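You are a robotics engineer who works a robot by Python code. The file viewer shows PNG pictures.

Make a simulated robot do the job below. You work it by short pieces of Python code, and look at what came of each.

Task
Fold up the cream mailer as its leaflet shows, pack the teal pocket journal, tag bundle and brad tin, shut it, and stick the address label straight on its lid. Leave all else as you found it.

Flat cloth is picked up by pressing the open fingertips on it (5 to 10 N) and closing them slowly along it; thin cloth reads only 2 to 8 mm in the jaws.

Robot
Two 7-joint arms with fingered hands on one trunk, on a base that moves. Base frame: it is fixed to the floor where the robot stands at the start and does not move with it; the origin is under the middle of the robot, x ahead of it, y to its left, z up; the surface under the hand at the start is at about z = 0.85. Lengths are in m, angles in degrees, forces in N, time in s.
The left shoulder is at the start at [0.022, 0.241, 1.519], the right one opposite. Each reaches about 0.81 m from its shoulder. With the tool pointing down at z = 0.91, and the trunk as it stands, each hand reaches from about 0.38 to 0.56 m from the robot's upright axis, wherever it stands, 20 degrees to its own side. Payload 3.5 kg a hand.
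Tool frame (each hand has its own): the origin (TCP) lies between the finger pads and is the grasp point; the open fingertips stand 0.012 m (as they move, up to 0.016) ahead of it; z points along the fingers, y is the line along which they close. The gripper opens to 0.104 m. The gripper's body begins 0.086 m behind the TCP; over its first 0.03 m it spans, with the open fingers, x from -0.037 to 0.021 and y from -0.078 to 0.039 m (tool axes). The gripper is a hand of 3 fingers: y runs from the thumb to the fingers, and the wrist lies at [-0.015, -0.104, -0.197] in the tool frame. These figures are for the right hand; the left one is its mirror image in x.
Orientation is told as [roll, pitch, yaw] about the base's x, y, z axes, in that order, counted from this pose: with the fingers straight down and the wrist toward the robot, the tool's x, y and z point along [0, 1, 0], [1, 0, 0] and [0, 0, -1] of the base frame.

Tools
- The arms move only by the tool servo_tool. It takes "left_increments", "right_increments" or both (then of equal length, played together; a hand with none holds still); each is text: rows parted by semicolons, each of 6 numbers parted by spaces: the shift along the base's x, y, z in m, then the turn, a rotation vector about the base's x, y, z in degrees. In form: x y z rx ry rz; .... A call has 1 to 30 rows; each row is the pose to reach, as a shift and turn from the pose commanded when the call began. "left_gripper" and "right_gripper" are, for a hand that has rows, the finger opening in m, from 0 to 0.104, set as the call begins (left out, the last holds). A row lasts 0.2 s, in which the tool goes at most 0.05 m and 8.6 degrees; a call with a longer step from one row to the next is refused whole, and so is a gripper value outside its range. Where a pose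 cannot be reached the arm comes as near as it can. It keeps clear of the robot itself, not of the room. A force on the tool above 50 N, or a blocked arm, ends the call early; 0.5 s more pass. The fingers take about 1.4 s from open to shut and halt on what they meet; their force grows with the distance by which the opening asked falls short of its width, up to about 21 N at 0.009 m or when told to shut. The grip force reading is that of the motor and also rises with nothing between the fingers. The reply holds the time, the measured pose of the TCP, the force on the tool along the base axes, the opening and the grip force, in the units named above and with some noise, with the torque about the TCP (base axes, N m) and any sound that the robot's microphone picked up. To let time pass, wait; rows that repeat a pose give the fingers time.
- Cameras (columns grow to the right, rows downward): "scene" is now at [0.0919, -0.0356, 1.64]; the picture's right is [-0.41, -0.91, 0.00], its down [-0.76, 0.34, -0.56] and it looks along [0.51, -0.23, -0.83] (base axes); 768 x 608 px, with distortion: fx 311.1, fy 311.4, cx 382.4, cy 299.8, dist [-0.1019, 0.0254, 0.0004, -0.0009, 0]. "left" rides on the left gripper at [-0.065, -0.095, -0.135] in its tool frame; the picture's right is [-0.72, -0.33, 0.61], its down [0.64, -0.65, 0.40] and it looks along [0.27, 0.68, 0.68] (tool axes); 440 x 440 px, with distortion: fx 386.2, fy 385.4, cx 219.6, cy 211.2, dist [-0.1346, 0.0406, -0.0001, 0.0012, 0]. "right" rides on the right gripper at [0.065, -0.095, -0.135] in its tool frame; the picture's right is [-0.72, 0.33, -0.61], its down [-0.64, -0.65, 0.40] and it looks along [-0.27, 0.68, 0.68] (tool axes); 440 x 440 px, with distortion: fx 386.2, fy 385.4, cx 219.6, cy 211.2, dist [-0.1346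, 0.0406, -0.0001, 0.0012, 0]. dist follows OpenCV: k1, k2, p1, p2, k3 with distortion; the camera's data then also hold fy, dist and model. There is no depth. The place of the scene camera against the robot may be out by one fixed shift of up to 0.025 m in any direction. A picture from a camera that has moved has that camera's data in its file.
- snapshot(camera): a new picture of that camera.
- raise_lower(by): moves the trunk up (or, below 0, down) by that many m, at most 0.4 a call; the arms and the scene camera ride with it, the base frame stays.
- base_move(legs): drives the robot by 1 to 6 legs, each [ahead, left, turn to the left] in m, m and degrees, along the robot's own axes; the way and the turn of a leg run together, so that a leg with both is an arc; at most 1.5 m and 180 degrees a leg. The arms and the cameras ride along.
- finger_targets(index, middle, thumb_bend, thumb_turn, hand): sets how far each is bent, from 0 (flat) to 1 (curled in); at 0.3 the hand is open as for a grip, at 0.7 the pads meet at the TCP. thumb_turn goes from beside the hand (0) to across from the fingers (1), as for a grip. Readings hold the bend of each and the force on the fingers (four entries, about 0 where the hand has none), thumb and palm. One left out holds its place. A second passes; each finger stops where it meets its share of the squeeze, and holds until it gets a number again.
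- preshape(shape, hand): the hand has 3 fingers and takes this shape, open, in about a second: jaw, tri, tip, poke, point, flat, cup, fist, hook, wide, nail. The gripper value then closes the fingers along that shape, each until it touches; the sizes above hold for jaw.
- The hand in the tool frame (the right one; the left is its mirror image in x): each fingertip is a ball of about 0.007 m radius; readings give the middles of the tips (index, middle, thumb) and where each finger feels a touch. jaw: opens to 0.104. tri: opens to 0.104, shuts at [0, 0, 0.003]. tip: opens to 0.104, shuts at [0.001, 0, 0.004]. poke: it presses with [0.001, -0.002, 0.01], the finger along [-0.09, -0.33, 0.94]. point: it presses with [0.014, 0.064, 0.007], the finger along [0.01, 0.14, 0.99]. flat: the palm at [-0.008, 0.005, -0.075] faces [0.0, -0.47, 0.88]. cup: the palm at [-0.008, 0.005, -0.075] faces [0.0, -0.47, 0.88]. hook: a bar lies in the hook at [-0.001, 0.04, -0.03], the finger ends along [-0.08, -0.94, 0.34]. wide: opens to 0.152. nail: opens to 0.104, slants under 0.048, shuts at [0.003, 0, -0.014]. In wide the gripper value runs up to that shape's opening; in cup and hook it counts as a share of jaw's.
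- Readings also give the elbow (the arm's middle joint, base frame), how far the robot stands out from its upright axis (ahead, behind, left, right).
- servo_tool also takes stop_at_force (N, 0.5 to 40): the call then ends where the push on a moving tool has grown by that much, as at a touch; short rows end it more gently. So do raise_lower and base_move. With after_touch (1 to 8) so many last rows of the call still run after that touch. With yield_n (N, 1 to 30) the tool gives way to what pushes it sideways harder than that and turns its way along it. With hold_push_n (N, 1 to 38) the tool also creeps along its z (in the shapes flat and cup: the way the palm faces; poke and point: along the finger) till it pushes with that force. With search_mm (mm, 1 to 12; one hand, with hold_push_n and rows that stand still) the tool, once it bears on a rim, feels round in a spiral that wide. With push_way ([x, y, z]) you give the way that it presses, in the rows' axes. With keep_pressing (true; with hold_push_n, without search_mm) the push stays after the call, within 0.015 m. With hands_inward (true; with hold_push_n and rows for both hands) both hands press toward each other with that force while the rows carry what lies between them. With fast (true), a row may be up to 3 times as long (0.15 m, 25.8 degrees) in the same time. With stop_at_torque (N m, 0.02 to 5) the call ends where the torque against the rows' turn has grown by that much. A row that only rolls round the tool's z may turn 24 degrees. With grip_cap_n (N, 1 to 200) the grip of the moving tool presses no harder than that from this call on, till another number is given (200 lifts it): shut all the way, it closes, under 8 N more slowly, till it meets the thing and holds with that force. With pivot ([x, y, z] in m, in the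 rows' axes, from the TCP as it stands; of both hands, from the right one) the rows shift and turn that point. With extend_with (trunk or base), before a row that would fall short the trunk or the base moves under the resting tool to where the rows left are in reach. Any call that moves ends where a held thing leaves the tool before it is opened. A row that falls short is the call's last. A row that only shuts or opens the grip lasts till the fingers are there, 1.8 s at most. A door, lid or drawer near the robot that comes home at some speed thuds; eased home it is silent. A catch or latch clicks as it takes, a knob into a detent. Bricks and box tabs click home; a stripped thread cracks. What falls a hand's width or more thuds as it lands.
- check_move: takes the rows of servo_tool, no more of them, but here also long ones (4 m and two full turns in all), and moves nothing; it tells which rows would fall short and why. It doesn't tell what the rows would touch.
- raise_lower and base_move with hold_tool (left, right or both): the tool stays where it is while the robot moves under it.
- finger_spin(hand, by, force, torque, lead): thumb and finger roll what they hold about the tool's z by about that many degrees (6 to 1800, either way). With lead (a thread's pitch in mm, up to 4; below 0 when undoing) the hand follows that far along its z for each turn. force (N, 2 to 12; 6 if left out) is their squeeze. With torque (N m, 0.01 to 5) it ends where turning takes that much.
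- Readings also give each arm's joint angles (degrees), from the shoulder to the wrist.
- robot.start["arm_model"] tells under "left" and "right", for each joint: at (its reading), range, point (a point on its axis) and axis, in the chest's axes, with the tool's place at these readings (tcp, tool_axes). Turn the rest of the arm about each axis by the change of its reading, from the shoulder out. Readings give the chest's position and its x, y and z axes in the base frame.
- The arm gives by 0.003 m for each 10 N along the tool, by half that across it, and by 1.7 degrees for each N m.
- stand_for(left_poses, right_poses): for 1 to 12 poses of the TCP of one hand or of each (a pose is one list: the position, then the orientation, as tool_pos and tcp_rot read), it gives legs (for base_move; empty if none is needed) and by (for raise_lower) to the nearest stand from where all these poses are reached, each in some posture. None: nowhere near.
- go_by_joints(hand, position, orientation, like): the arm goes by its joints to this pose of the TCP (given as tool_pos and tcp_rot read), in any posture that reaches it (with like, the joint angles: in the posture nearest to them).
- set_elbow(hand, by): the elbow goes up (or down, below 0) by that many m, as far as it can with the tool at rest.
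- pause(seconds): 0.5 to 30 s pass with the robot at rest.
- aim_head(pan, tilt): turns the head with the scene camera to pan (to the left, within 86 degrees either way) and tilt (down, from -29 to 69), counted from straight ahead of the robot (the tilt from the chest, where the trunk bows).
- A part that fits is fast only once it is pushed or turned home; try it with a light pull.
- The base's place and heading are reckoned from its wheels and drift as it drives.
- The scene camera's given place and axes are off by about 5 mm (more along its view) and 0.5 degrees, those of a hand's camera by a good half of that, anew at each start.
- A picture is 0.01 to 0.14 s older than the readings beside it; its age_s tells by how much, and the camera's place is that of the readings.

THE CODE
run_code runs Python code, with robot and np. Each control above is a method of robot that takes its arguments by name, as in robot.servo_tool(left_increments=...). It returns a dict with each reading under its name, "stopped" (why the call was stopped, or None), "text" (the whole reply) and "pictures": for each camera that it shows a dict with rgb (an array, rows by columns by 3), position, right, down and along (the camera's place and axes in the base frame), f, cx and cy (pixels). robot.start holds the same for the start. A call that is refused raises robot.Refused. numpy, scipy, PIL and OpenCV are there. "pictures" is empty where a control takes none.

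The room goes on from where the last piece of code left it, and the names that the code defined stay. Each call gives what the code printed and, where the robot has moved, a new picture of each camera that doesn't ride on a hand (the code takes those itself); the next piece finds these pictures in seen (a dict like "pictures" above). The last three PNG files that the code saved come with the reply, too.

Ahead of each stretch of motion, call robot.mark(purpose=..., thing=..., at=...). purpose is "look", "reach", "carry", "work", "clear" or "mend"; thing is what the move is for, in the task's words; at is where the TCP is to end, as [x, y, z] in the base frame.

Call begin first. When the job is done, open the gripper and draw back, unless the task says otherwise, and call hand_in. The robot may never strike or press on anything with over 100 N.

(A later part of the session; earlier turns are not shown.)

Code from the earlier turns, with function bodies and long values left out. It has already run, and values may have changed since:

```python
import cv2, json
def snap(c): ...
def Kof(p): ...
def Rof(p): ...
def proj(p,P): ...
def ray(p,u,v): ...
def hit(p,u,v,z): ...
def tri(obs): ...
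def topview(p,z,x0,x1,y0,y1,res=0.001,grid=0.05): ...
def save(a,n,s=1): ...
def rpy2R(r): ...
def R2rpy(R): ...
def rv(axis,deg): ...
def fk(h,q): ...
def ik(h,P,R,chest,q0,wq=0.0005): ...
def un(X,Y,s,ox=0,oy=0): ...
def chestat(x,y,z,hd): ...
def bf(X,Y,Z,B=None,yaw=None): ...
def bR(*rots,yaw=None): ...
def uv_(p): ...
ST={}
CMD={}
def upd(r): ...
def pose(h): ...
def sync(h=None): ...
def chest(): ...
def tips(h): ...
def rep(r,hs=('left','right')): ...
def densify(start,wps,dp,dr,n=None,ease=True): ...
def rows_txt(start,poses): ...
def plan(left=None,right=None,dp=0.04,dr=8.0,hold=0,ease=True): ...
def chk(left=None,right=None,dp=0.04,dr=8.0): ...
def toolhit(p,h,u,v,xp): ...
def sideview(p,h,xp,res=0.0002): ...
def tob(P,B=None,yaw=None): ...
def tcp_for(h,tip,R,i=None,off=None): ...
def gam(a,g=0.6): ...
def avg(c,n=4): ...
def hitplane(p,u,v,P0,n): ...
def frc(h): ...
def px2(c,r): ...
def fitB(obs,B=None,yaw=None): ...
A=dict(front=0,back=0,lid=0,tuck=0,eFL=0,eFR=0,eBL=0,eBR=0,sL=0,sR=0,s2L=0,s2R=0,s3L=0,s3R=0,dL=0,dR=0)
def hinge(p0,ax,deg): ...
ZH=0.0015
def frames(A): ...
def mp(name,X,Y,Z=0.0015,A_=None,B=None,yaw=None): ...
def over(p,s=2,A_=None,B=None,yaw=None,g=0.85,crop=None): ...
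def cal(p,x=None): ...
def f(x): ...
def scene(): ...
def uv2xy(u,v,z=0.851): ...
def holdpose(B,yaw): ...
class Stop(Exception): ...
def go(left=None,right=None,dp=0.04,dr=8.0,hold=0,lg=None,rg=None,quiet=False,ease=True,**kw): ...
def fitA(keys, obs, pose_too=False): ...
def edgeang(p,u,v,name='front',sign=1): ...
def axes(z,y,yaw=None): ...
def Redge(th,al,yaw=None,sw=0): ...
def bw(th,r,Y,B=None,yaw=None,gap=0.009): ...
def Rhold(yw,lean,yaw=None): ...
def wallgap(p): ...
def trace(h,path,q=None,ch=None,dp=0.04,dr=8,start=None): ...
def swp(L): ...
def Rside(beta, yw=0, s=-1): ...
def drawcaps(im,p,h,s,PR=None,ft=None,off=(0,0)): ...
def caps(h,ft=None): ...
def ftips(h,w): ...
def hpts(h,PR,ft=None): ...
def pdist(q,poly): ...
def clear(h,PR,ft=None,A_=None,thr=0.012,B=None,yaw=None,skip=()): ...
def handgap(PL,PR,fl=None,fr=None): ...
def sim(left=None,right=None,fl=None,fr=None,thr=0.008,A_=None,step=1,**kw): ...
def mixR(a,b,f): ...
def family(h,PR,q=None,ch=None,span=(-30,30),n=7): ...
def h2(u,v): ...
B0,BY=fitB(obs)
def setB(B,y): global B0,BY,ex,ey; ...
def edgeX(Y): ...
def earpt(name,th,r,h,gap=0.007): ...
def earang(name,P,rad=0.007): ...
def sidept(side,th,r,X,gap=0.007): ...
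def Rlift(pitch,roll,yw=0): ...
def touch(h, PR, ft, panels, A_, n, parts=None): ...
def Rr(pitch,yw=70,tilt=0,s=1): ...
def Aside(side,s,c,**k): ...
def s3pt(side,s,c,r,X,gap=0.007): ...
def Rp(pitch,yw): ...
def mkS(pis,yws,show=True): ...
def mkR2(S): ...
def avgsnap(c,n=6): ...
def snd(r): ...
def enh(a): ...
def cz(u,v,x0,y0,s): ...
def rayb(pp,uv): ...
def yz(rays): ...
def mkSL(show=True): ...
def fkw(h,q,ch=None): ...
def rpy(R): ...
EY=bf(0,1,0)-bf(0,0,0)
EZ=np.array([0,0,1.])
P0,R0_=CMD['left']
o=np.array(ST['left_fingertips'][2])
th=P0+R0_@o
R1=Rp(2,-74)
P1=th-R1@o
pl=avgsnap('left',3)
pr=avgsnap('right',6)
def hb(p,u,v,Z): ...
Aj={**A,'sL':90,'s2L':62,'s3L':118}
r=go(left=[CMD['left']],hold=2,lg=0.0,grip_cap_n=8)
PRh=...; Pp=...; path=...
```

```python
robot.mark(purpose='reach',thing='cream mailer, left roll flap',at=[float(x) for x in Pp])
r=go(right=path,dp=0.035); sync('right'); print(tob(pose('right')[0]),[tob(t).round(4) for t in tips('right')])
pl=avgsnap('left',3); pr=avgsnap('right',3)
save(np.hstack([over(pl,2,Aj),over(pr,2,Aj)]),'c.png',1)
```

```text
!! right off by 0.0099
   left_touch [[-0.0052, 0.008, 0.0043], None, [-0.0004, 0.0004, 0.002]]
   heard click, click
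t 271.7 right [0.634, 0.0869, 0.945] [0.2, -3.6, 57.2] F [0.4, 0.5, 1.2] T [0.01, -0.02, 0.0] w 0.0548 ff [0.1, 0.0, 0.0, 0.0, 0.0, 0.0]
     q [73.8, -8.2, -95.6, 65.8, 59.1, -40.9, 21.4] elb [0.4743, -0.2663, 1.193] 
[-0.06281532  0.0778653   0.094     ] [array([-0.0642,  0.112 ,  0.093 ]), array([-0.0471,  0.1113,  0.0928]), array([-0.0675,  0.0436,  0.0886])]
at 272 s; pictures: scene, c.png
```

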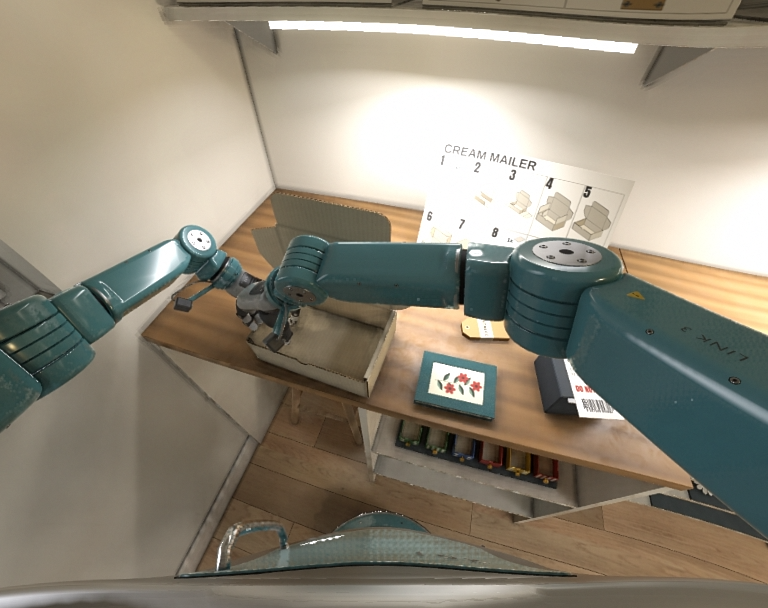

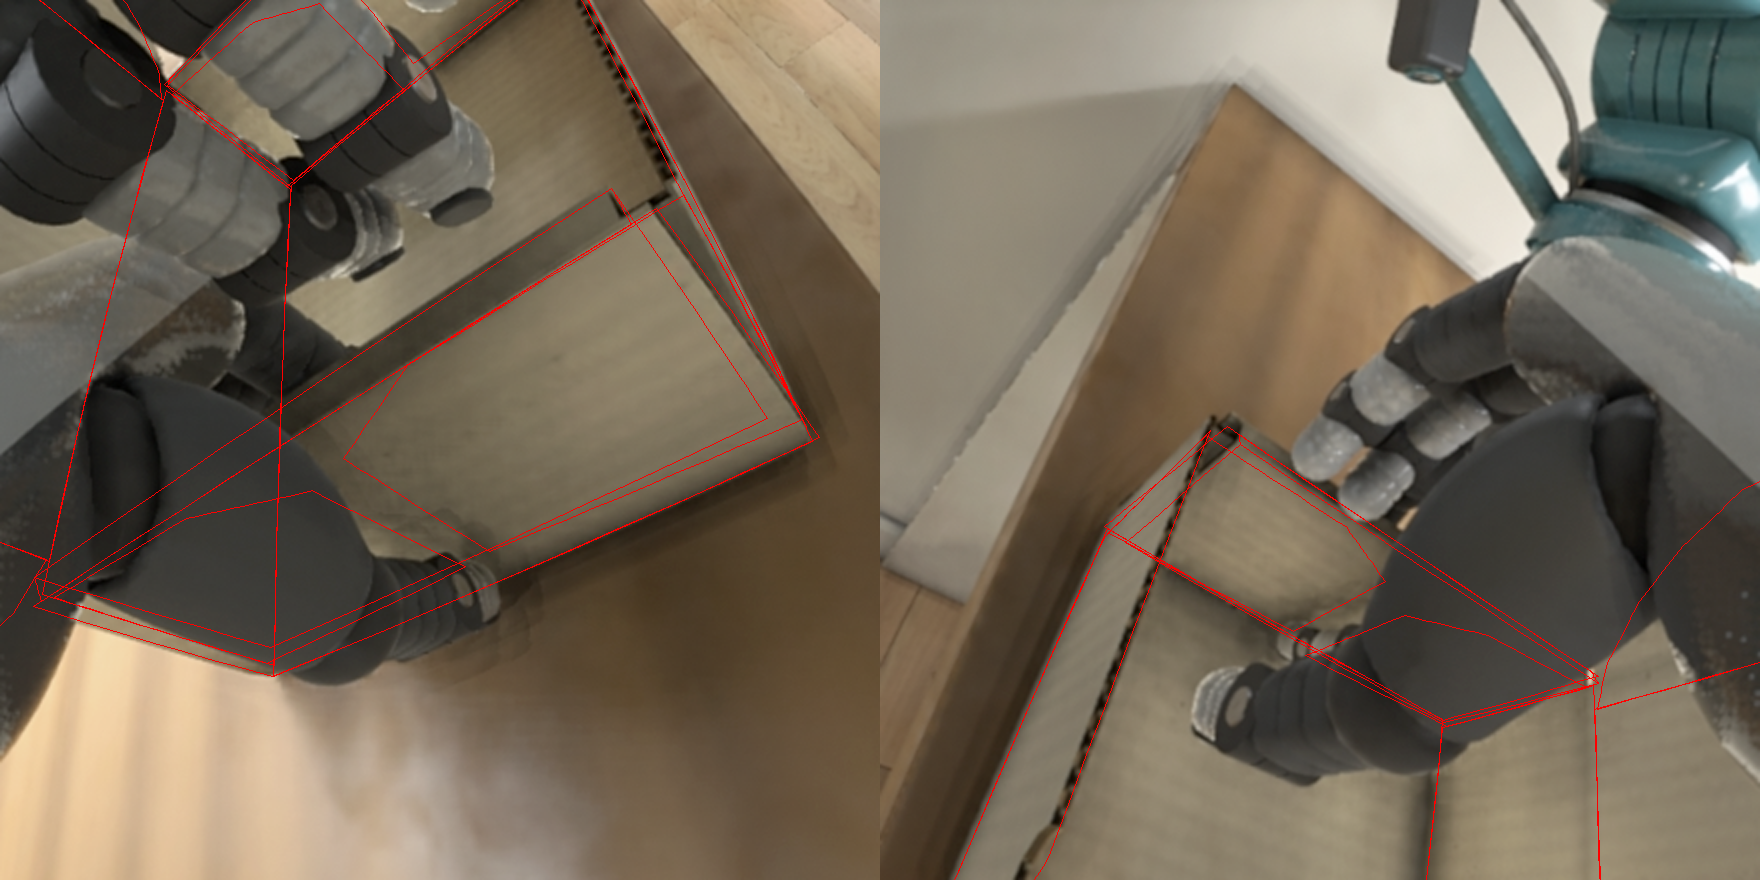

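```python
A.update({'sL':90,'s2L':90,'s3L':90,'front':85})
ps=avgsnap('scene',10)
save(gam(ps['rgb'],1.0)[305:435,395:535],'j.png',9)
print(ps['position'])
```

```text
[ 0.30012784 -0.07901516  1.40764151]
at 272 s; pictures: j.png
```

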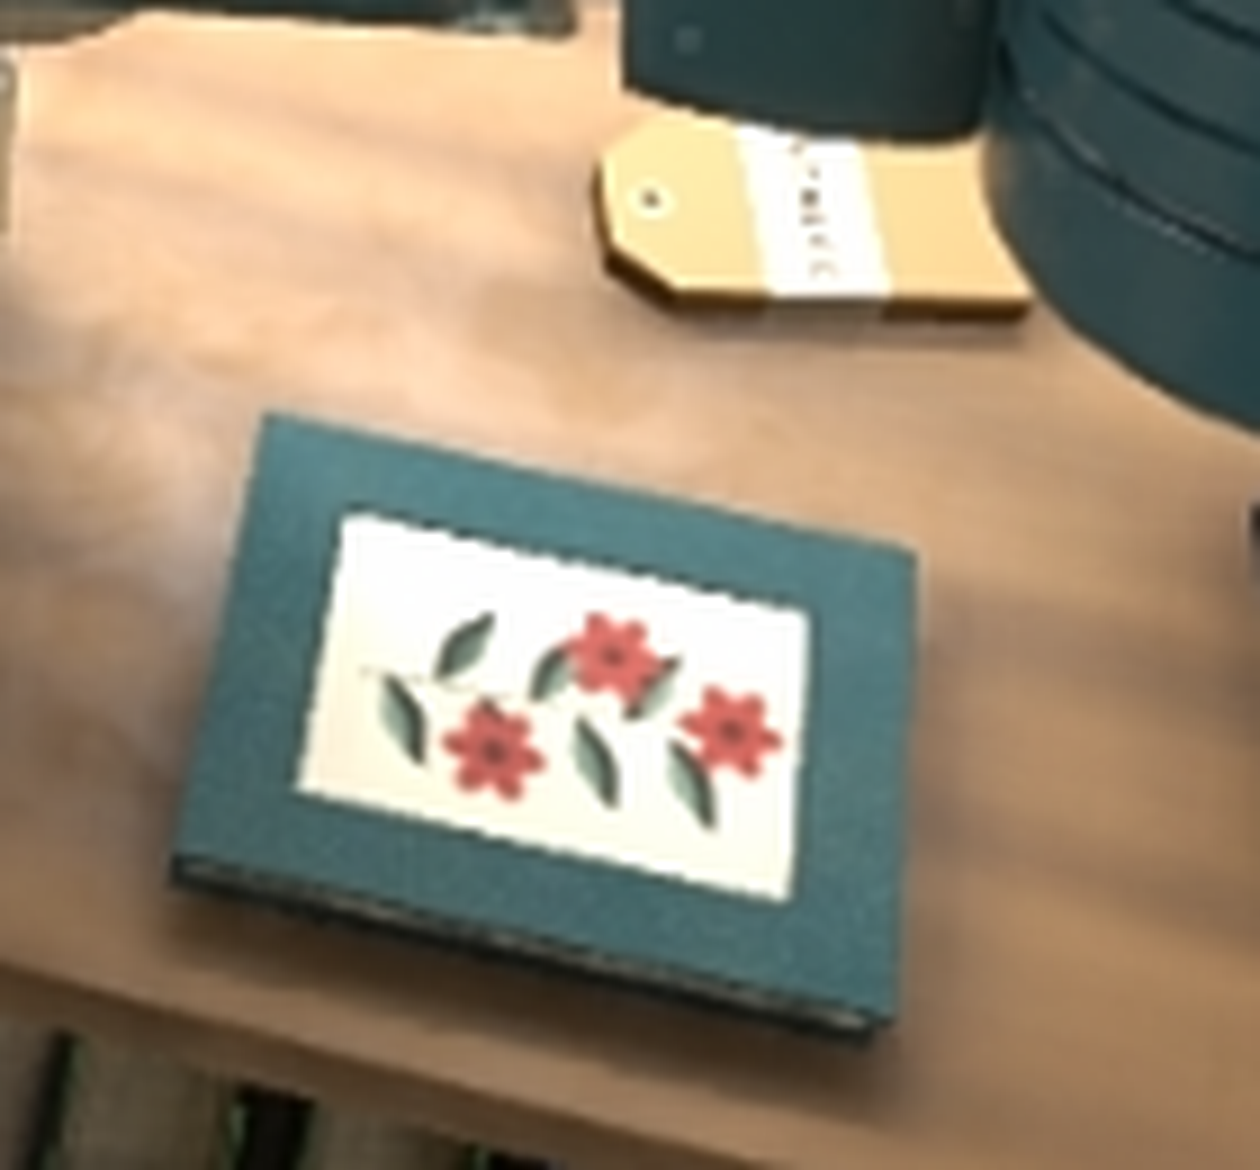

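```python
J=[cz(u,v,395,305,9) for u,v in [(264,410),(919,550),(893,1016),(173,851)]]
for z in (0.865,0.869,0.873):
    C=np.array([hit(ps,*q,z) for q in J]); print(z,C.mean(0).round(4),[np.linalg.norm(C[i]-C[(i+1)%4]).round(4) for i in range(4)])
# thickness from front corners
for top,bot in [((173,851),(170,886)),((893,1016),(872,1049))]:
    b=hit(ps,*cz(*bot,395,305,9),0.851); d=ray(ps,*cz(*top,395,305,9)); s=np.dot((b-ps['position'])[:2],d[:2])/np.dot(d[:2],d[:2]); print((ps['position']+s*d-b).round(4))
C=np.array([hit(ps,*q,0.869) for q in J]); JC=C.mean(0); e=(C[0]-C[3])+(C[1]-C[2]); e2=(C[0]-C[1])+(C[3]-C[2])
JY=(np.degrees(np.arctan2(e[1],e[0]))+np.degrees(np.arctan2(e2[1],e2[0]))-90)/2; print(JC,np.degrees(np.arctan2(e[1],e[0])),np.degrees(np.arctan2(e2[1],e2[0]))-90,JY,tob(JC))
print(ST['right_shape'],ST['left_shape'])
```

```text
0.865 [ 0.5445 -0.251   0.865 ] [np.float64(0.1471), np.float64(0.1073), np.float64(0.1455), np.float64(0.1072)]
0.869 [ 0.5427 -0.2497  0.869 ] [np.float64(0.146), np.float64(0.1065), np.float64(0.1444), np.float64(0.1064)]
0.873 [ 0.5409 -0.2484  0.873 ] [np.float64(0.1449), np.float64(0.1057), np.float64(0.1433), np.float64(0.1056)]
[0.0004 0.0009 0.0175]
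[0.0007 0.0006 0.017 ]
[ 0.54273266 -0.24968325  0.869     ] -20.512457085296177 -19.802033921755566 -20.15724550352587 [-0.00524892 -0.26608835  0.018     ]
wide wide
at 272 s; pictures: none, as the robot has not moved
```

```python
def Ry(yaw,pitch=0): return bR(('y',-pitch),yaw=yaw)
sync('right'); PL=CMD['left']; PRh=CMD['right']
RJ=Ry(JY); PJ=np.array([JC[0],JC[1],0.851+0.011])
pathR=[(bf(-0.06,0.03,0.115),Rp(4,70)),(bf(-0.03,-0.12,0.135),Rp(2,38)),(PJ+EZ*0.085+EY*0.03,Ry(JY+6)),(PJ+EZ*0.05,RJ)]
pathL=[(PL[0]+EZ*0.004,PL[1]),(PL[0]+EZ*0.05,PL[1]),(PL[0]+EZ*0.095+EY*0.005,Rp(4,-68)),(bf(-0.03,0.16,0.15),Rp(6,-45))]
q=trace('right',pathR+[(PJ,RJ),(PJ+EZ*0.11,RJ),(bf(-0.003,0,0.125),Rp(0,0)),(bf(-0.003,0,0.014),Rp(0,0))])
trace('left',pathL)
sim(left=pathL,right=pathR,fl=ftips('left',0.04),fr=ftips('right',0.12),step=1,dp=0.04)
```

```text
0 [ 73.   2. -93.  87.  41. -54.  46.] err 0.000 0 elb [ 0.48 -0.32  1.19] wr [ 0.54 -0.05  1.16] 
1 [ 69.  22. -89. 118.  28. -84.  77.] err 0.000 0 elb [ 0.45 -0.43  1.18] wr [ 0.48 -0.15  1.18] 
2 [ 61.  36. -89. 126.  21. -96.  96.] err 0.000 0 elb [ 0.4  -0.49  1.16] wr [ 0.45 -0.21  1.14] 
3 [ 57.  39. -91. 125.  16. -95. 101.] err 0.000 0 elb [ 0.38 -0.5   1.14] wr [ 0.44 -0.23  1.11] 
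4 [ 53.  37. -94. 117.  11. -88. 103.] err 0.000 0 elb [ 0.37 -0.49  1.12] wr [ 0.44 -0.23  1.06] 
5 [  62.   40.  -86.  132.   24. -102.  100.] err 0.000 0 elb [ 0.39 -0.5   1.17] wr [ 0.44 -0.23  1.17] 
6 [ 69. -13. -84.  70.  26. -98.  97.] err 0.000 0 elb [ 0.46 -0.24  1.18] wr [0.55 0.02 1.17] 
7 [ 59. -17. -91.  52.  20. -82. 100.] err 0.000 0 elb [ 0.43 -0.22  1.14] wr [0.55 0.02 1.06] 
0 [ 60.  30. -67.  46. 107. -71. -93.] err 0.000 0 elb [0.48 0.27 1.15] wr [0.74 0.21 1.06] wall 0.218 0.187
1 [ 63.  35. -67.  56. 106. -73. -85.] err 0.000 0 elb [0.48 0.3  1.17] wr [0.74 0.21 1.11] wall 0.203 0.187
2 [ 64.  41. -65.  66. 108. -71. -75.] err 0.000 0 elb [0.47 0.32 1.19] wr [0.73 0.23 1.15] wall 0.181 0.177
3 [ 61.  57. -63.  87. 104. -56. -49.] err 0.000 0 elb [0.42 0.39 1.21] wr [0.67 0.27 1.19] wall 0.137 0.158
0 L[-0.004  0.124  0.02 ] {'base': ('f0', 6), 'eBL': ('f1', 6), 'sL': ('t0', 7), 's2L': ('t0', 7), 's3L': ('f1', 6), 'TABLE': ('t2', 7)} R[-0.062  0.072  0.097] {}  ('palm', 'f1', 9)
1 L[-0.004  0.124  0.031] {'eBL': ('f1', 6), 's3L': ('f1', 6)} R[-0.061  0.054  0.105] {}  ('palm', 'f1', 8)
2 L[-0.004  0.124  0.05 ] {'eBL': ('f1', 6), 's3L': ('f1', 6)} R[-0.059  0.024  0.116] {}  ('p0', 'f1', 7)
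3 L[-0.004  0.125  0.07 ] {'eBL': ('f1', 6), 's2L': ('f1', 8), 's3L': ('f1', 5)} R[-0.052 -0.012  0.121] {}  ('p0', 'f0', 28)
4 L[-0.004  0.127  0.091] {'s2L': ('f1', 7), 's3L': ('f1', 7)} R[-0.044 -0.049  0.125] {}  
5 L[-0.004  0.129  0.111] {} R[-0.037 -0.085  0.13 ] {}  
6 L[-0.008  0.134  0.118] {} R[-0.03  -0.121  0.135] {}  
7 L[-0.013  0.14   0.125] {} R[-0.023 -0.154  0.124] {}  
8 L[-0.018  0.145  0.131] {} R[-0.016 -0.187  0.113] {}  
9 L[-0.022  0.151  0.138] {} R[-0.009 -0.219  0.102] {}  
10 L[-0.026  0.156  0.145] {} R[-0.005 -0.247  0.084] {}  
11 L[-0.029  0.159  0.149] {} R[-0.005 -0.261  0.067] {}  
12 L[-0.03  0.16  0.15] {} R[-0.005 -0.266  0.061] {}
at 272 s; pictures: none, as the robot has not moved
```

```python
pathL=[(PL[0]+EZ*0.002,PL[1]),(PL[0]+EZ*0.05,PL[1]),(PL[0]+EZ*0.095+EY*0.003,Rp(4,-70)),(bf(-0.015,0.15,0.135),Rp(4,-62))]
robot.mark(purpose='reach',thing='teal pocket journal',at=[float(x) for x in PJ])
r=go(left=pathL,right=pathR,lg=0.045,rg=0.135,dp=0.035); snd(r)
print(ST['right_fingertips'])
pl=avgsnap('left',3); pr=avgsnap('right',4); ps=avgsnap('scene',4)
def drawp(p,im,pts,s=2,col=(255,0,0),closed=True):
    pts=list(pts)+([pts[0]] if closed else []); d=np.concatenate([np.linspace(a,b,10) for a,b in zip(pts[:-1],pts[1:])]); uv=(proj(p,d)+.5)*s-.5
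    for i in range(len(uv)-1): cv2.line(im,tuple(np.round(uv[i]).astype(int)),tuple(np.round(uv[i+1]).astype(int)),col,1)
    return im
im=over(pr,2); drawp(pr,im,C)
save(np.hstack([over(pl,2),im]),'c.png',1)
save(over(ps,4,crop=(220,170,420,410)),'s.png',1)
```

```text
heard click, click
t 275.5 left [0.7093, 0.1327, 0.9864] [0.3, -4.0, -86.6] F [-0.2, 0.8, 0.6] T [0.01, -0.01, 0.02] w 0.0462 ff [0.0, 0.0, 0.1, 0.0, 0.0, 0.1]
     q [65.0, 47.1, -64.8, 71.6, 108.5, -68.7, -69.1] elb [0.4552, 0.3478, 1.2009] wall 0.16
t 275.5 right [0.5442, -0.2504, 0.9112] [0.0, 0.0, -20.0] F [0.0, 0.1, -0.6] T [0.0, 0.01, -0.01] w 0.1336 ff [0.0, 0.0, 0.0, 0.0, 0.0, 0.0]
     q [53.2, 38.7, -87.4, 123.8, 14.5, -94.6, 98.7] elb [0.3726, -0.4952, 1.1316] 
['heard: click, click']
[[0.0066, 0.0742, -0.0072], [-0.0114, 0.0749, -0.0064], [-0.0023, -0.0737, -0.0064]]
at 276 s; pictures: scene, c.png, s.png
```

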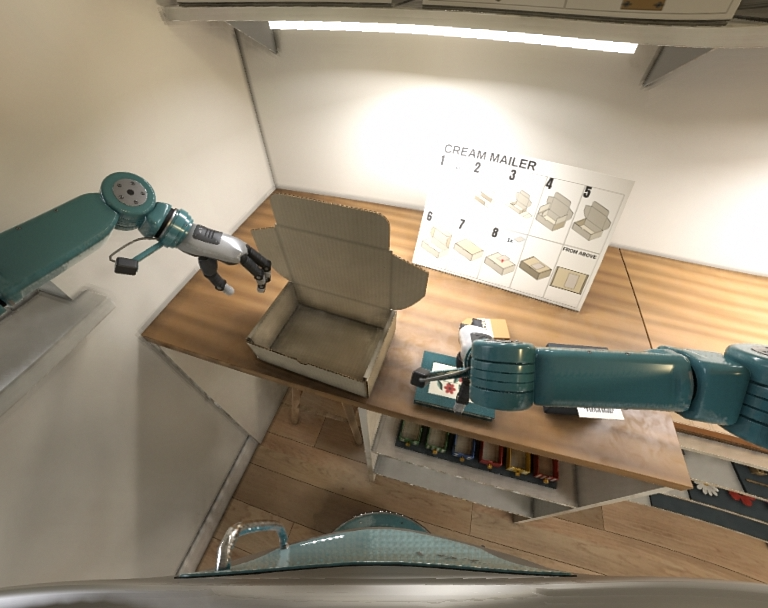

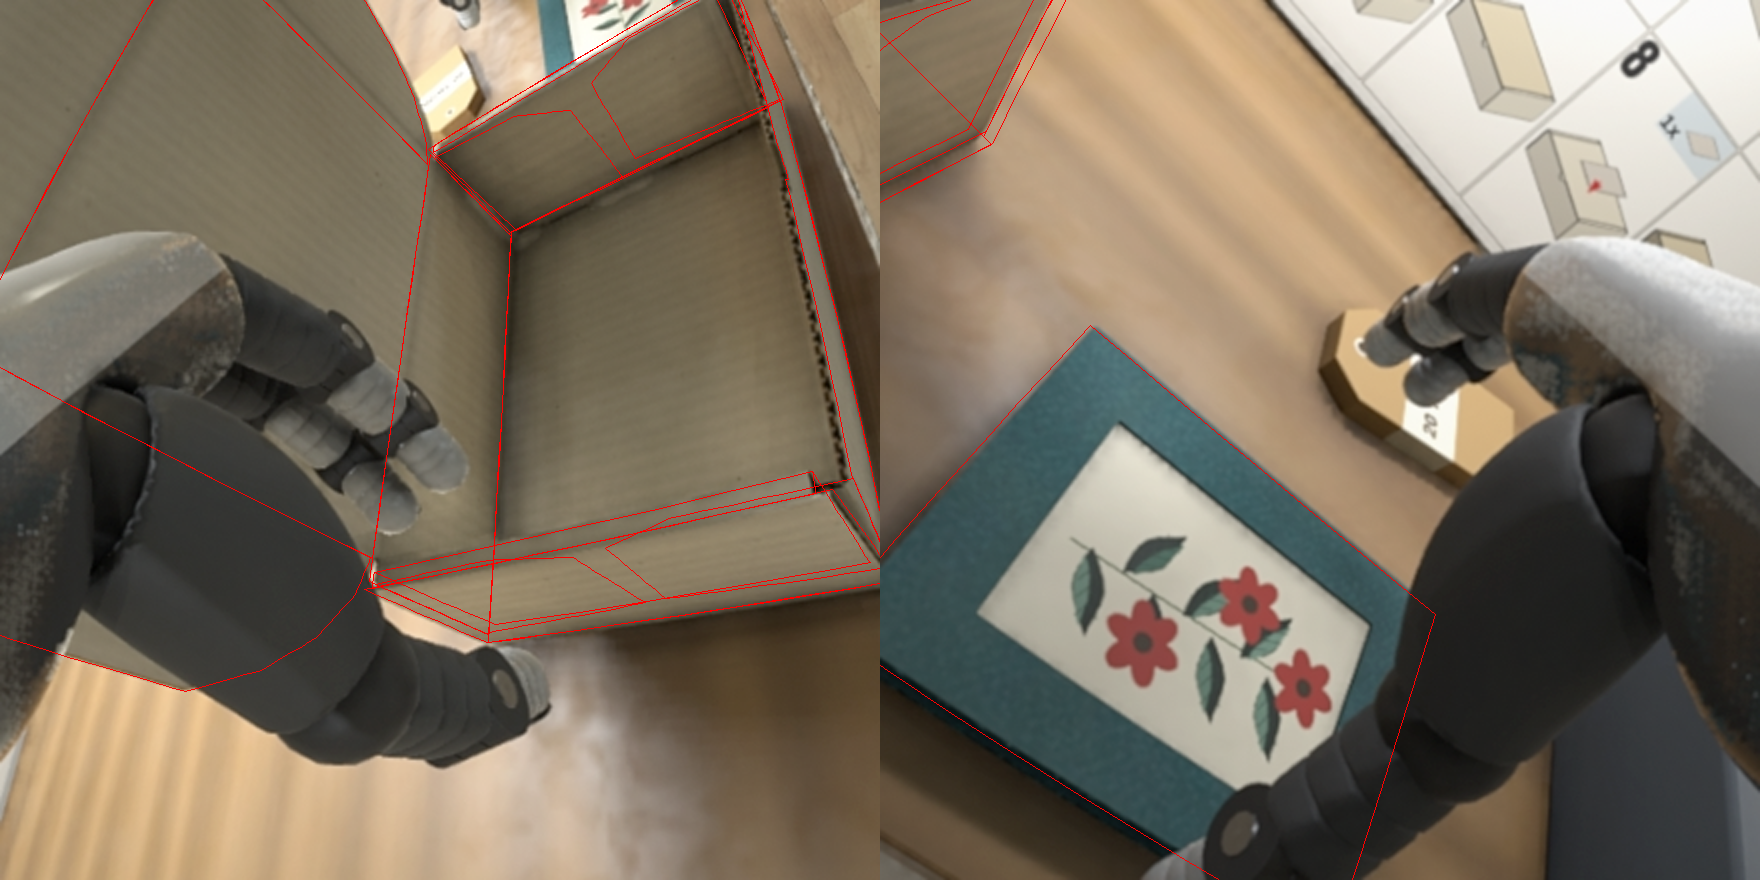

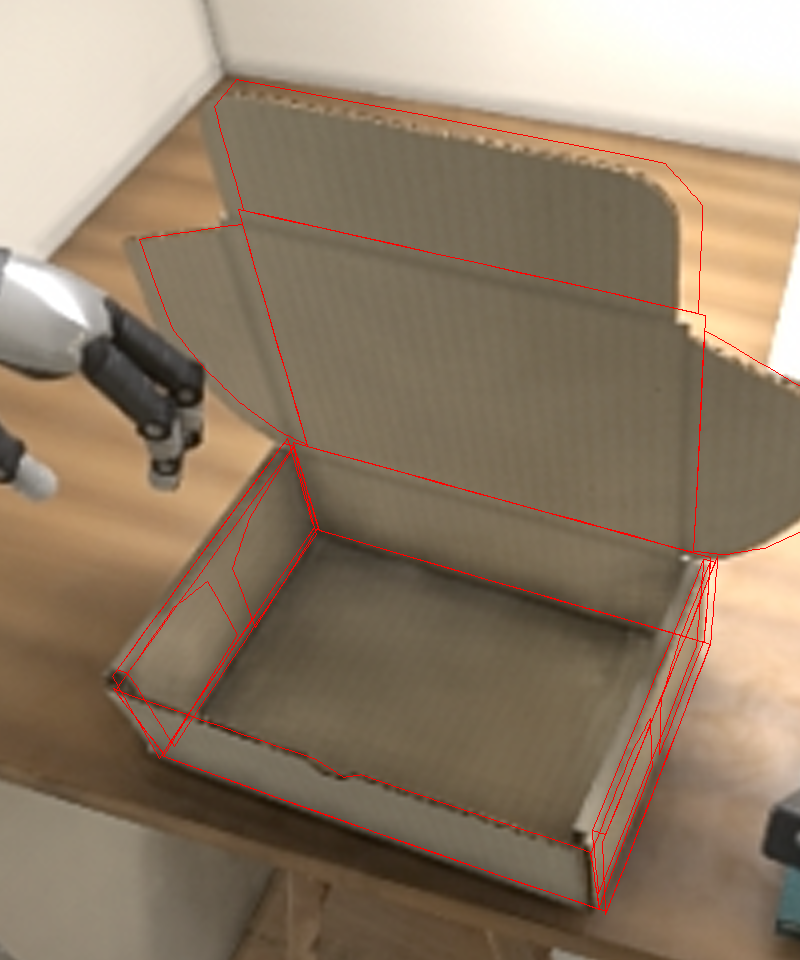

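```python
ps=avgsnap('scene',16); pl=avgsnap('left',10)
save(enh(ps['rgb'][275:400,240:405]),'a.png',8)
save(enh(pl['rgb'][200:330,170:440]),'b.png',5)
```

```text
at 276 s; pictures: a.png, b.png
```

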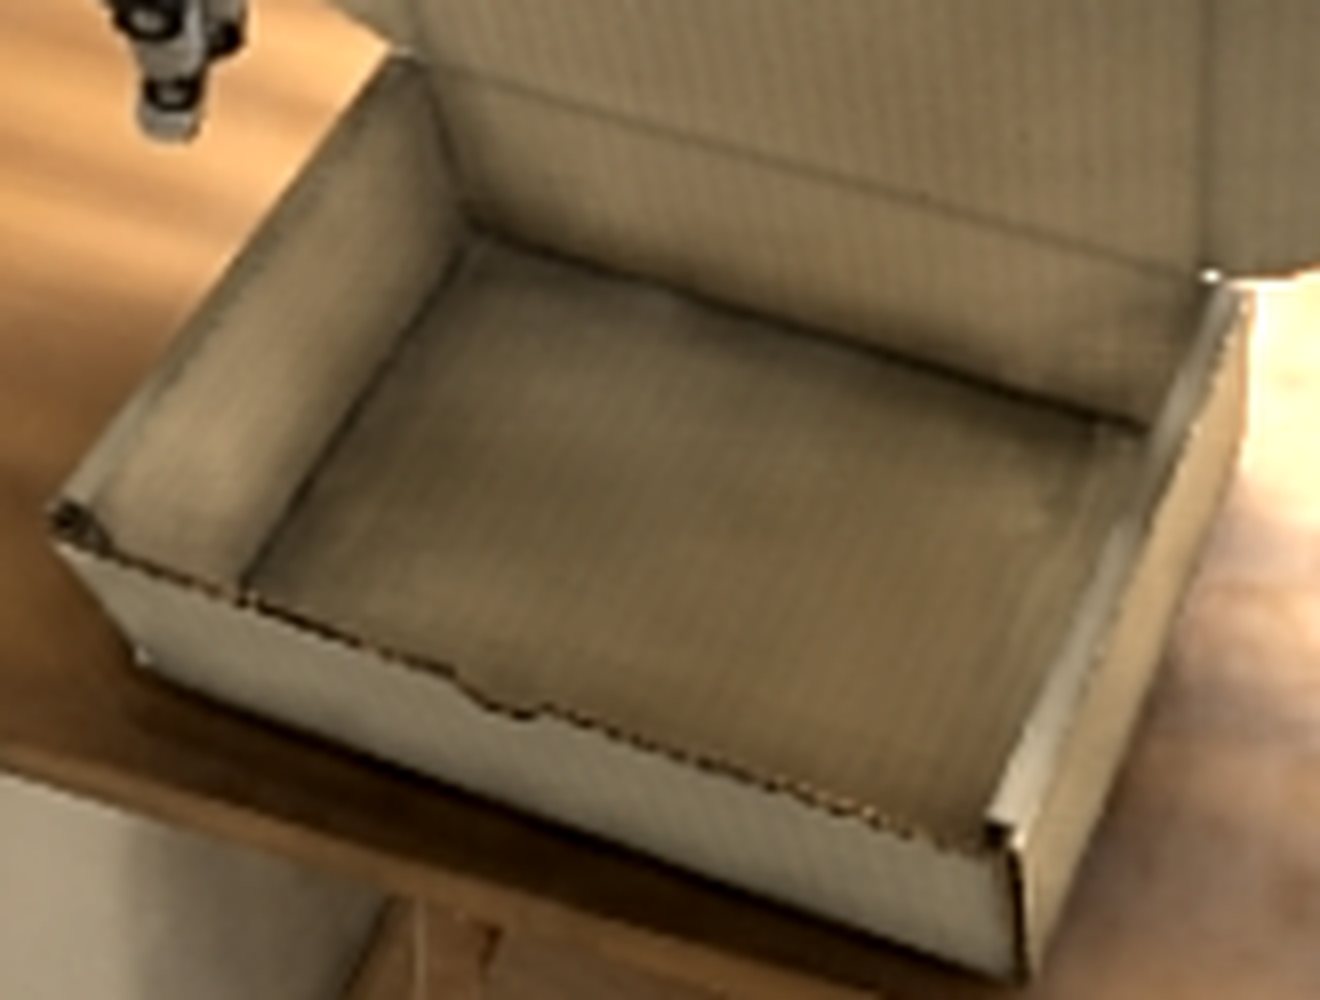

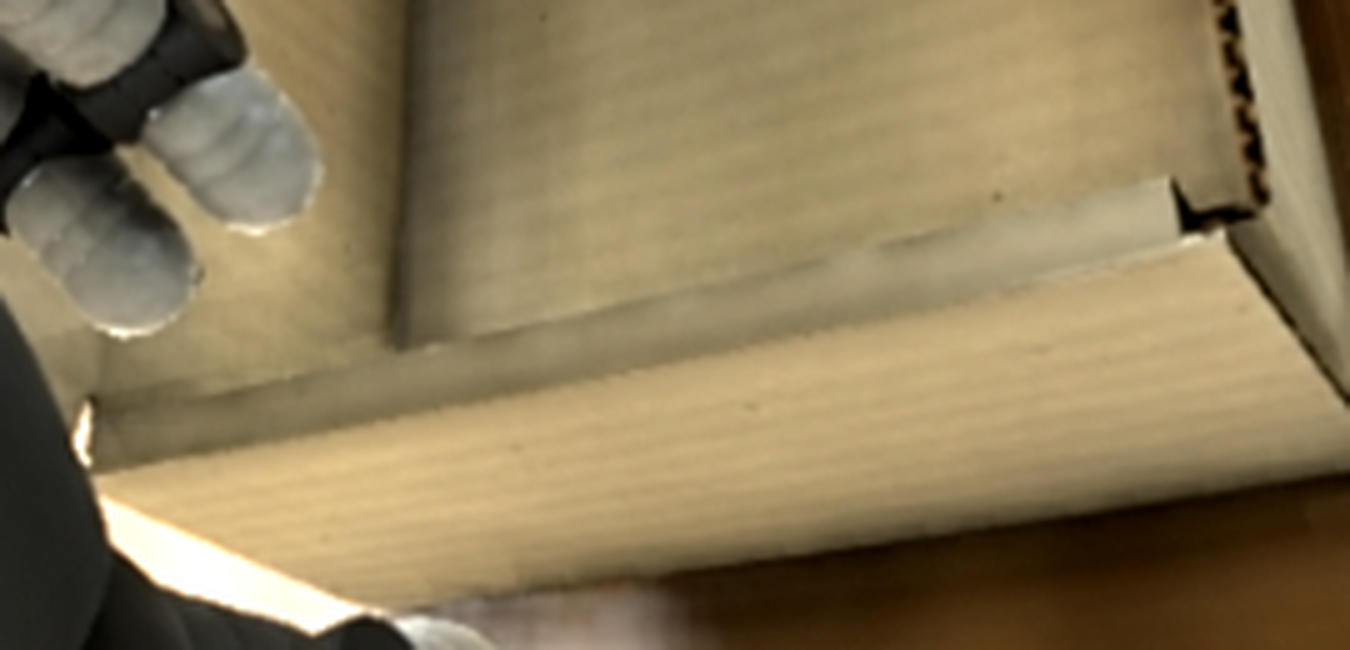

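```python
def sb(u,v,Z): return tob(hit(ps,*cz(u,v,240,275,8),0.851+Z)).round(4)
print('flap foot',sb(245,585,0.0025),sb(330,440,0.0025),sb(468,240,0.0025),'FL',sb(138,660,0.001),'FR',sb(1030,982,0.001),'top FL',sb(52,512,0.0765),'top BL',sb(395,58,0.0765),'top BR',sb(1252,290,0.0765),'top FR',sb(1018,828,0.0765),'spine R inner',sb(990,818,0.0775),sb(1218,283,0.0775))
print('back foot',sb(480,222,0.0025),sb(1140,430,0.0025))
print('left cam: top front',hb(pl,(1222/5+170)*2,(232/5+200)*2,0.0765),'spine inner',hb(pl,(1170/5+170)*2,(178/5+200)*2,0.0775),hb(pl,(95/5+170)*2,(398/5+200)*2,0.0775),'R flap foot',hb(pl,515,236,0.0025),hb(pl,760,122,0.0025),'back foot',hb(pl,499,535,0.0025))
```

```text
flap foot [-0.0513  0.1145  0.0025] [-0.0033  0.1174  0.0025] [0.0721 0.1163 0.0025] FL [-0.0797  0.1295  0.001 ] FR [-0.0818 -0.1163  0.001 ] top FL [-0.0828  0.1244  0.0765] top BL [0.0721 0.1223 0.0765] top BR [ 0.0738 -0.1177  0.0765] top FR [-0.0801 -0.1149  0.0765] spine R inner [-0.0804 -0.1087  0.0775] [ 0.0723 -0.1093  0.0775]
back foot [0.0793 0.1163 0.0025] [ 0.0744 -0.0891  0.0025]
left cam: top front [-0.0811  0.1223  0.0765] spine inner [-0.0772  0.1157  0.0775] [0.0746 0.1113 0.0775] R flap foot [ 0.0765 -0.1145  0.0025] [-0.0691 -0.1115  0.0025] back foot [0.077  0.0727 0.0025]
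at 276 s; pictures: none, as the robot has not moved
```

```python
print(ZH)
for c2 in (100,90,75,60):
    A_={**A,'s2L':c2,'s3L':180-c2}
    a=proj(pl,mp('s2L',-0.078,0.1965,0,A_))[0]; b=proj(pl,mp('s2L',-0.078,0.2025,0,A_))[0]; c=proj(pl,mp('s2L',-0.078,0.2025,0.0025,A_))[0]; w=proj(pl,mp('sL',-0.082,0.1965,0,A_))[0]
    print(c2,'outer->inner',(b-a).round(1),'wall corner->inner',(b-w).round(1),'inner under',(c-w).round(1))
pl=avgsnap('left',16)
save(enh(pl['rgb'][222:262,385:432]),'b.png',22)
```

```text
0.0015
100 outer->inner [-1.1 -9.6] wall corner->inner [-10.7 -12.1] inner under [-9.1 -9.4]
90 outer->inner [ -1.8 -10.6] wall corner->inner [-11.3 -12.6] inner under [ -9.8 -10.7]
75 outer->inner [ -2.7 -11.5] wall corner->inner [-12.  -12.8] inner under [-10.7 -12. ]
60 outer->inner [ -3.4 -11.6] wall corner->inner [-12.5 -12.2] inner under [-11.6 -12.6]
at 276 s; pictures: b.png
```

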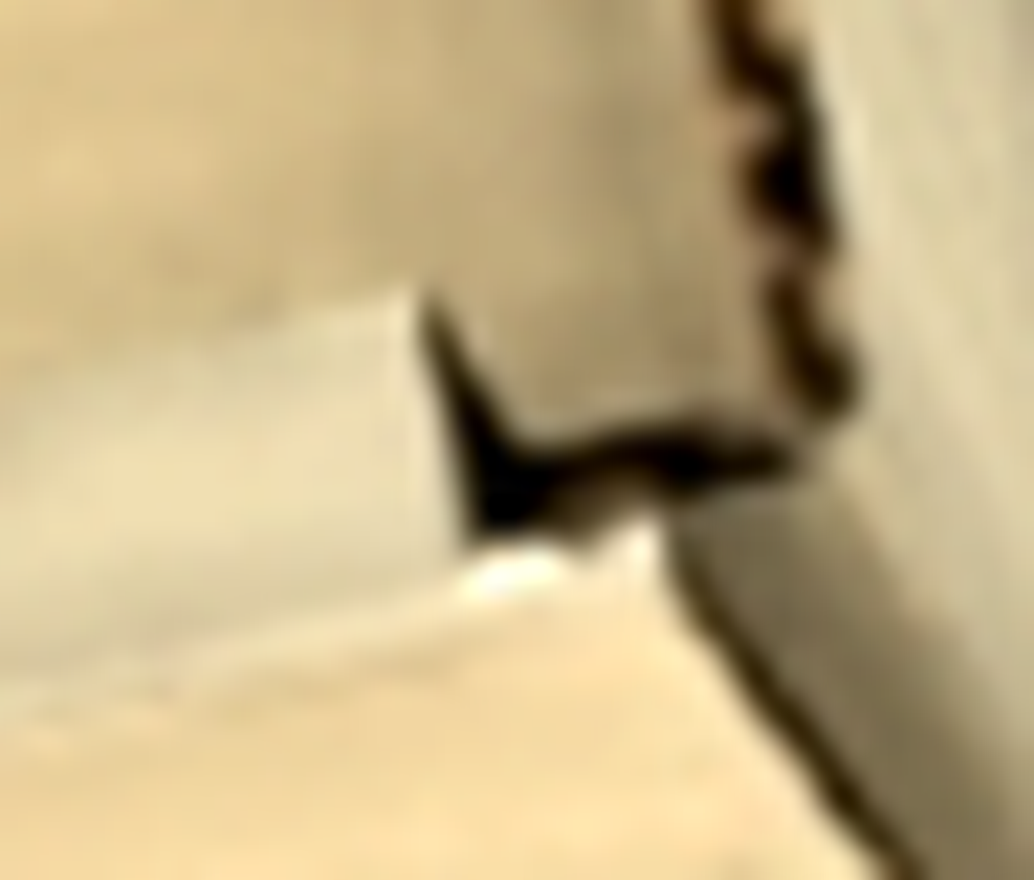

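```python
setB(bf(0,0.001,0),BY); EY=bf(0,1,0)-bf(0,0,0); EX=bf(1,0,0)-bf(0,0,0)
PJ=np.array([JC[0],JC[1],0.851+0.0128])
robot.mark(purpose='reach',thing='teal pocket journal',at=[float(x) for x in PJ])
r=go(right=[(PJ,RJ)],rg=0.126,dp=0.02,quiet=True); print(tips('right')[:,2]-0.851 if isinstance(tips('right'),np.ndarray) else tips('right'))
r=go(right=[(PJ,RJ)],rg=0.09,grip_cap_n=200); print(ST['right_fingertips'],ST['right_grasp_force'],np.array(tips('right'))[:,2]-0.851)
```

```text
!! right off by 0.0081
[0.02312017 0.02555808 0.01939993]
!! right off by 0.0122
   left_mean force [0.05, 0.05, -0.16]
   right_mean force [1.73, -0.57, 18.4]
   right_touch [[0.0091, 0.0589, 0.0102], [-0.0119, 0.0623, 0.0102], [-0.0002, -0.0282, 0.0046]]
t 278.7 right [0.5497, -0.2483, 0.8737] [0.6, -3.4, -19.9] F [1.3, -1.1, 21.8] T [-0.47, -1.4, -0.04] w 0.093 ff [17.3, 6.2, 0.0, 0.1, 5.2, 0.1]
     q [50.3, 37.2, -91.2, 118.1, 6.3, -90.0, 101.8] elb [0.3656, -0.492, 1.1167] 
[[0.005, 0.0513, 0.0055], [-0.0118, 0.0605, 0.0015], [0.0012, -0.0338, 0.005]] 14.8 [0.02030467 0.02466741 0.01571706]
at 279 s; pictures: scene
```

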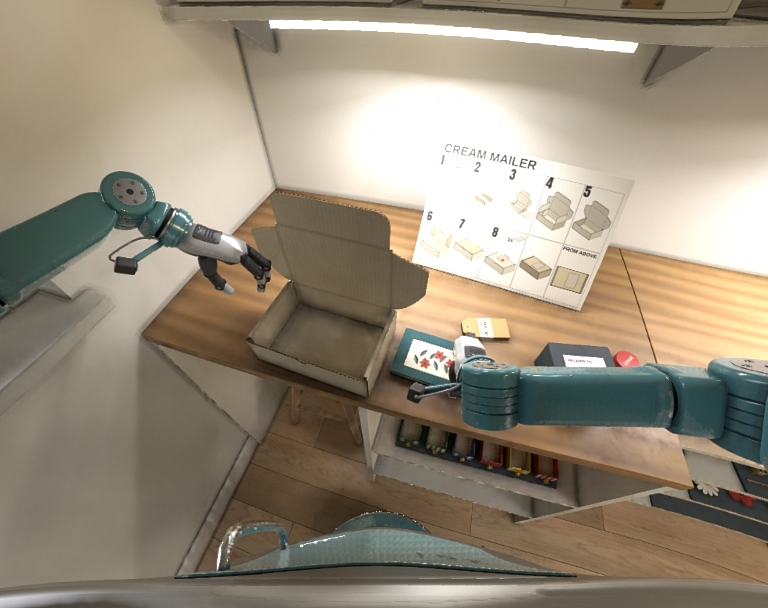

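```python
pl=avgsnap('left',3); pr=avgsnap('right',4); ps=avgsnap('scene',6)
im=over(pr,2); drawp(pr,im,C)
save(np.hstack([over(pl,2),im]),'c.png',1)
im=cv2.resize(ps['rgb'],None,fx=7,fy=7,interpolation=cv2.INTER_CUBIC); drawp(ps,im,C,7)
save(im[300*7:435*7,370*7:535*7],'s.png',1)
print([ (RJ.T@(t-JC)).round(4) for t in tips('right')])
```

```text
[array([ 0.009 ,  0.0576, -0.0023]), array([-0.0078,  0.0666, -0.0067]), array([ 0.0048, -0.0274,  0.0023])]
at 279 s; pictures: c.png, s.png
```

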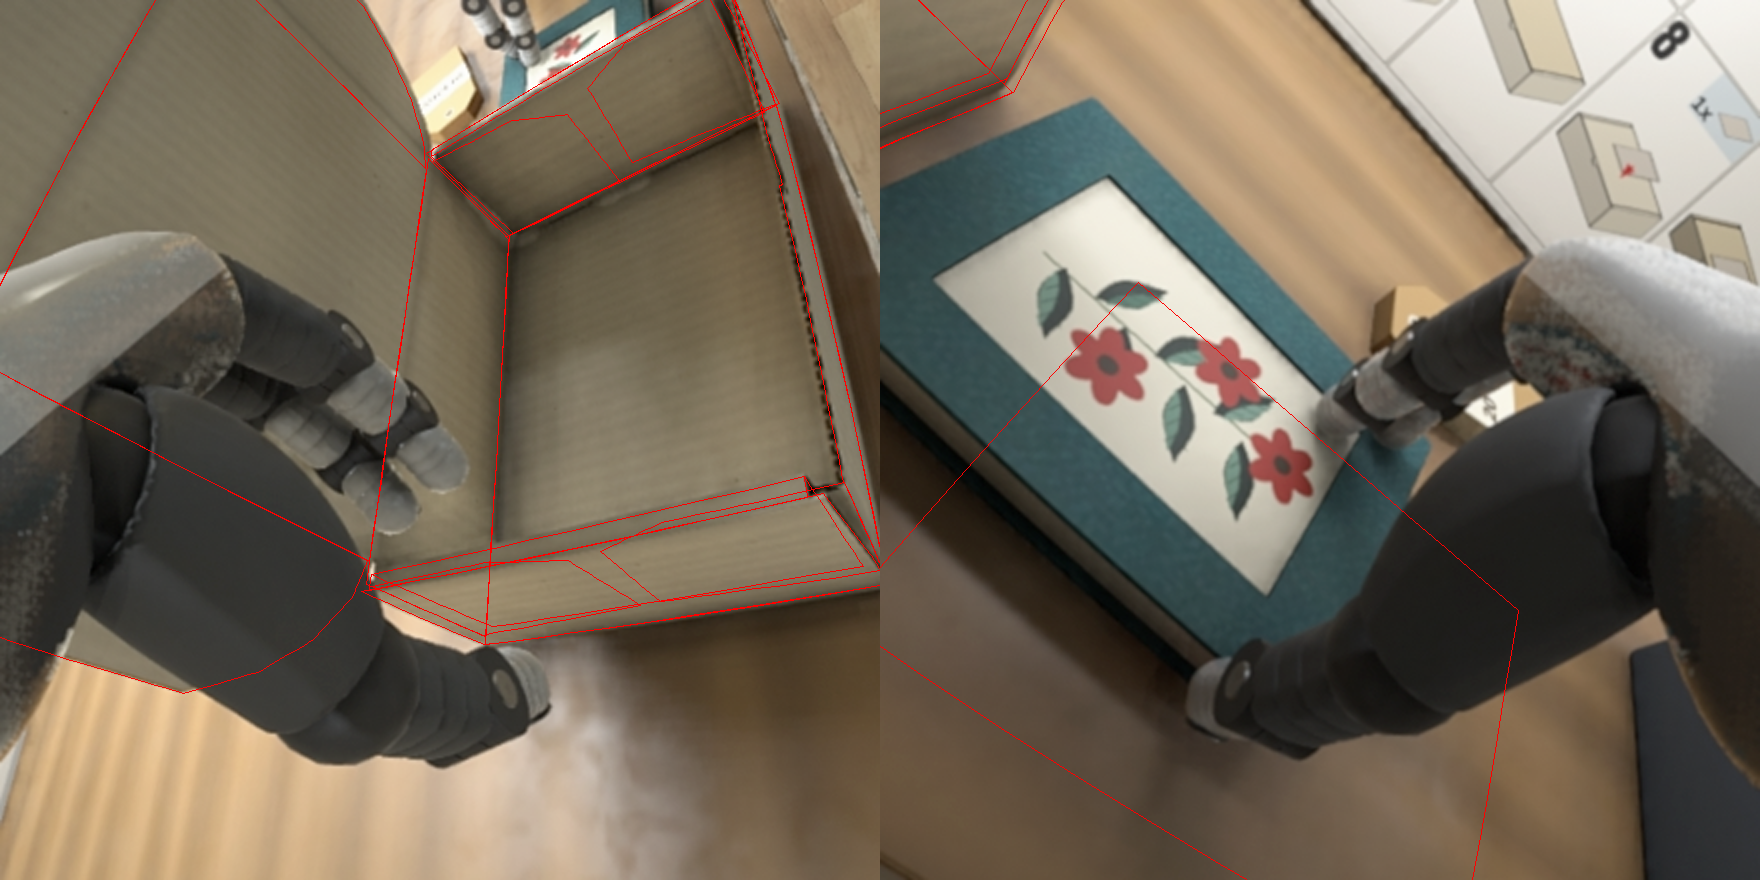

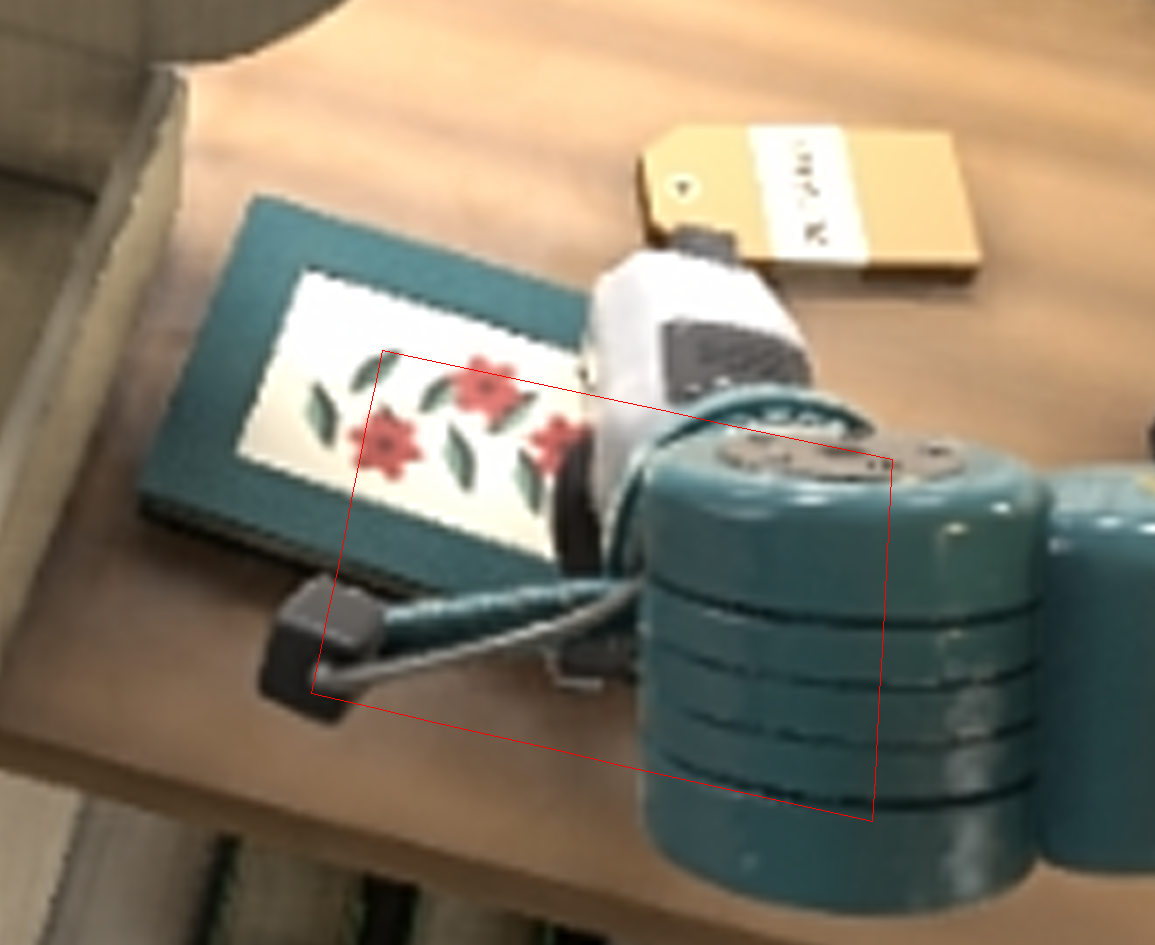

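```python
c0=hit(pr,*h2(1095,97),0.8685); c1=hit(pr,*h2(1430,450),0.8685); s0=hit(ps,*cz(255,195,370,300,7),0.8685); s3_=hit(ps,*cz(138,490,370,300,7),0.8685)
print(c0,c1,s0,s3_,np.linalg.norm(c0-c1),np.linalg.norm(s0-s3_))
e_=c0-c1; JY=np.degrees(np.arctan2(e_[1],e_[0]))-90; print(JY,np.degrees(np.arctan2(*(s0-s3_)[[1,0]])))
D=plan(right=[(PJ+EZ*0.04,RJ)],dp=0.02); print(rows_txt(CMD['right'],D['right']))
```

```text
[ 0.6781283  -0.17357465  0.8685    ] [ 0.61209128 -0.3032174   0.8685    ] [ 0.67493422 -0.1712236   0.8685    ] [ 0.57976165 -0.12503364  0.8685    ] 0.14549271721458007 0.10578908258313885
-26.993244343763678 -25.888620862077158
0.00000 0.00000 0.02000 0.00000 0.00000 0.00000; 0.00000 0.00000 0.04000 0.00000 0.00000 0.00000
at 279 s; pictures: none, as the robot has not moved
```

```python
JY=-26.5; xd=rv([0,0,1],JY)@np.array([1,0,0]); yd=rv([0,0,1],JY)@np.array([0,1,0])
JC=(c0+s0)/2-xd*0.053-yd*0.0727; C=np.array([JC+xd*a*0.053+yd*b*0.0727 for a,b in [(1,1),(1,-1),(-1,-1),(-1,1)]]); print(JC,tob(JC),[tob(c).round(3) for c in C])
RJ0=RJ; RJ=Ry(JY); PJ0=PJ; PJ=np.array([JC[0],JC[1],0.8638])-yd*0.002
for dz in (0.04,0): print(clear('right',(PJ+EZ*dz,RJ),ftips('right',0.145),None,0.03))
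robot.mark(purpose='mend',thing='teal pocket journal',at=[float(x) for x in PJ+EZ*0.035])
LOOSE=True
r=go(right=[(PJ0+EZ*0.028,RJ0)],dp=0.015,quiet=True)
r=go(right=[(PJ+EZ*0.032,RJ)],rg=0.147,dp=0.015,hold=1); print(ST['right_fingertips'])
pr=avgsnap('right',4); ps=avgsnap('scene',4)
im=over(pr,2); drawp(pr,im,C)
for t in tips('right'):
    uv=((proj(pr,t)[0]+.5)*2-.5).astype(int); cv2.circle(im,tuple(int(x) for x in uv),6,(0,255,0),1)
save(im,'c.png',1)
```

```text
[ 0.59666116 -0.21381237  0.8685    ] [ 0.02878251 -0.2119806   0.0175    ] [array([ 0.084, -0.141,  0.018]), array([ 0.079, -0.286,  0.018]), array([-0.027, -0.283,  0.018]), array([-0.022, -0.138,  0.018])]
{'dR': ('p0', 28)}
{'TABLE': ('f0', 16)}
(resumed after: stopped in row 2 (right hand): the held thing left the tool; )
t 281.9 right [0.5963, -0.2155, 0.895] [-0.1, -0.4, -26.6] F [0.0, -0.1, -0.6] T [-0.02, 0.02, 0.02] w 0.1466 ff [0.1, 0.0, 0.0, 0.1, 0.0, 0.0]
     q [54.6, 26.6, -84.8, 108.0, 16.2, -96.0, 100.2] elb [0.402, -0.4408, 1.119] 
[[0.0055, 0.0799, -0.0118], [-0.0106, 0.0811, -0.0106], [-0.0003, -0.0817, -0.0122]]
at 282 s; pictures: scene, c.png
```

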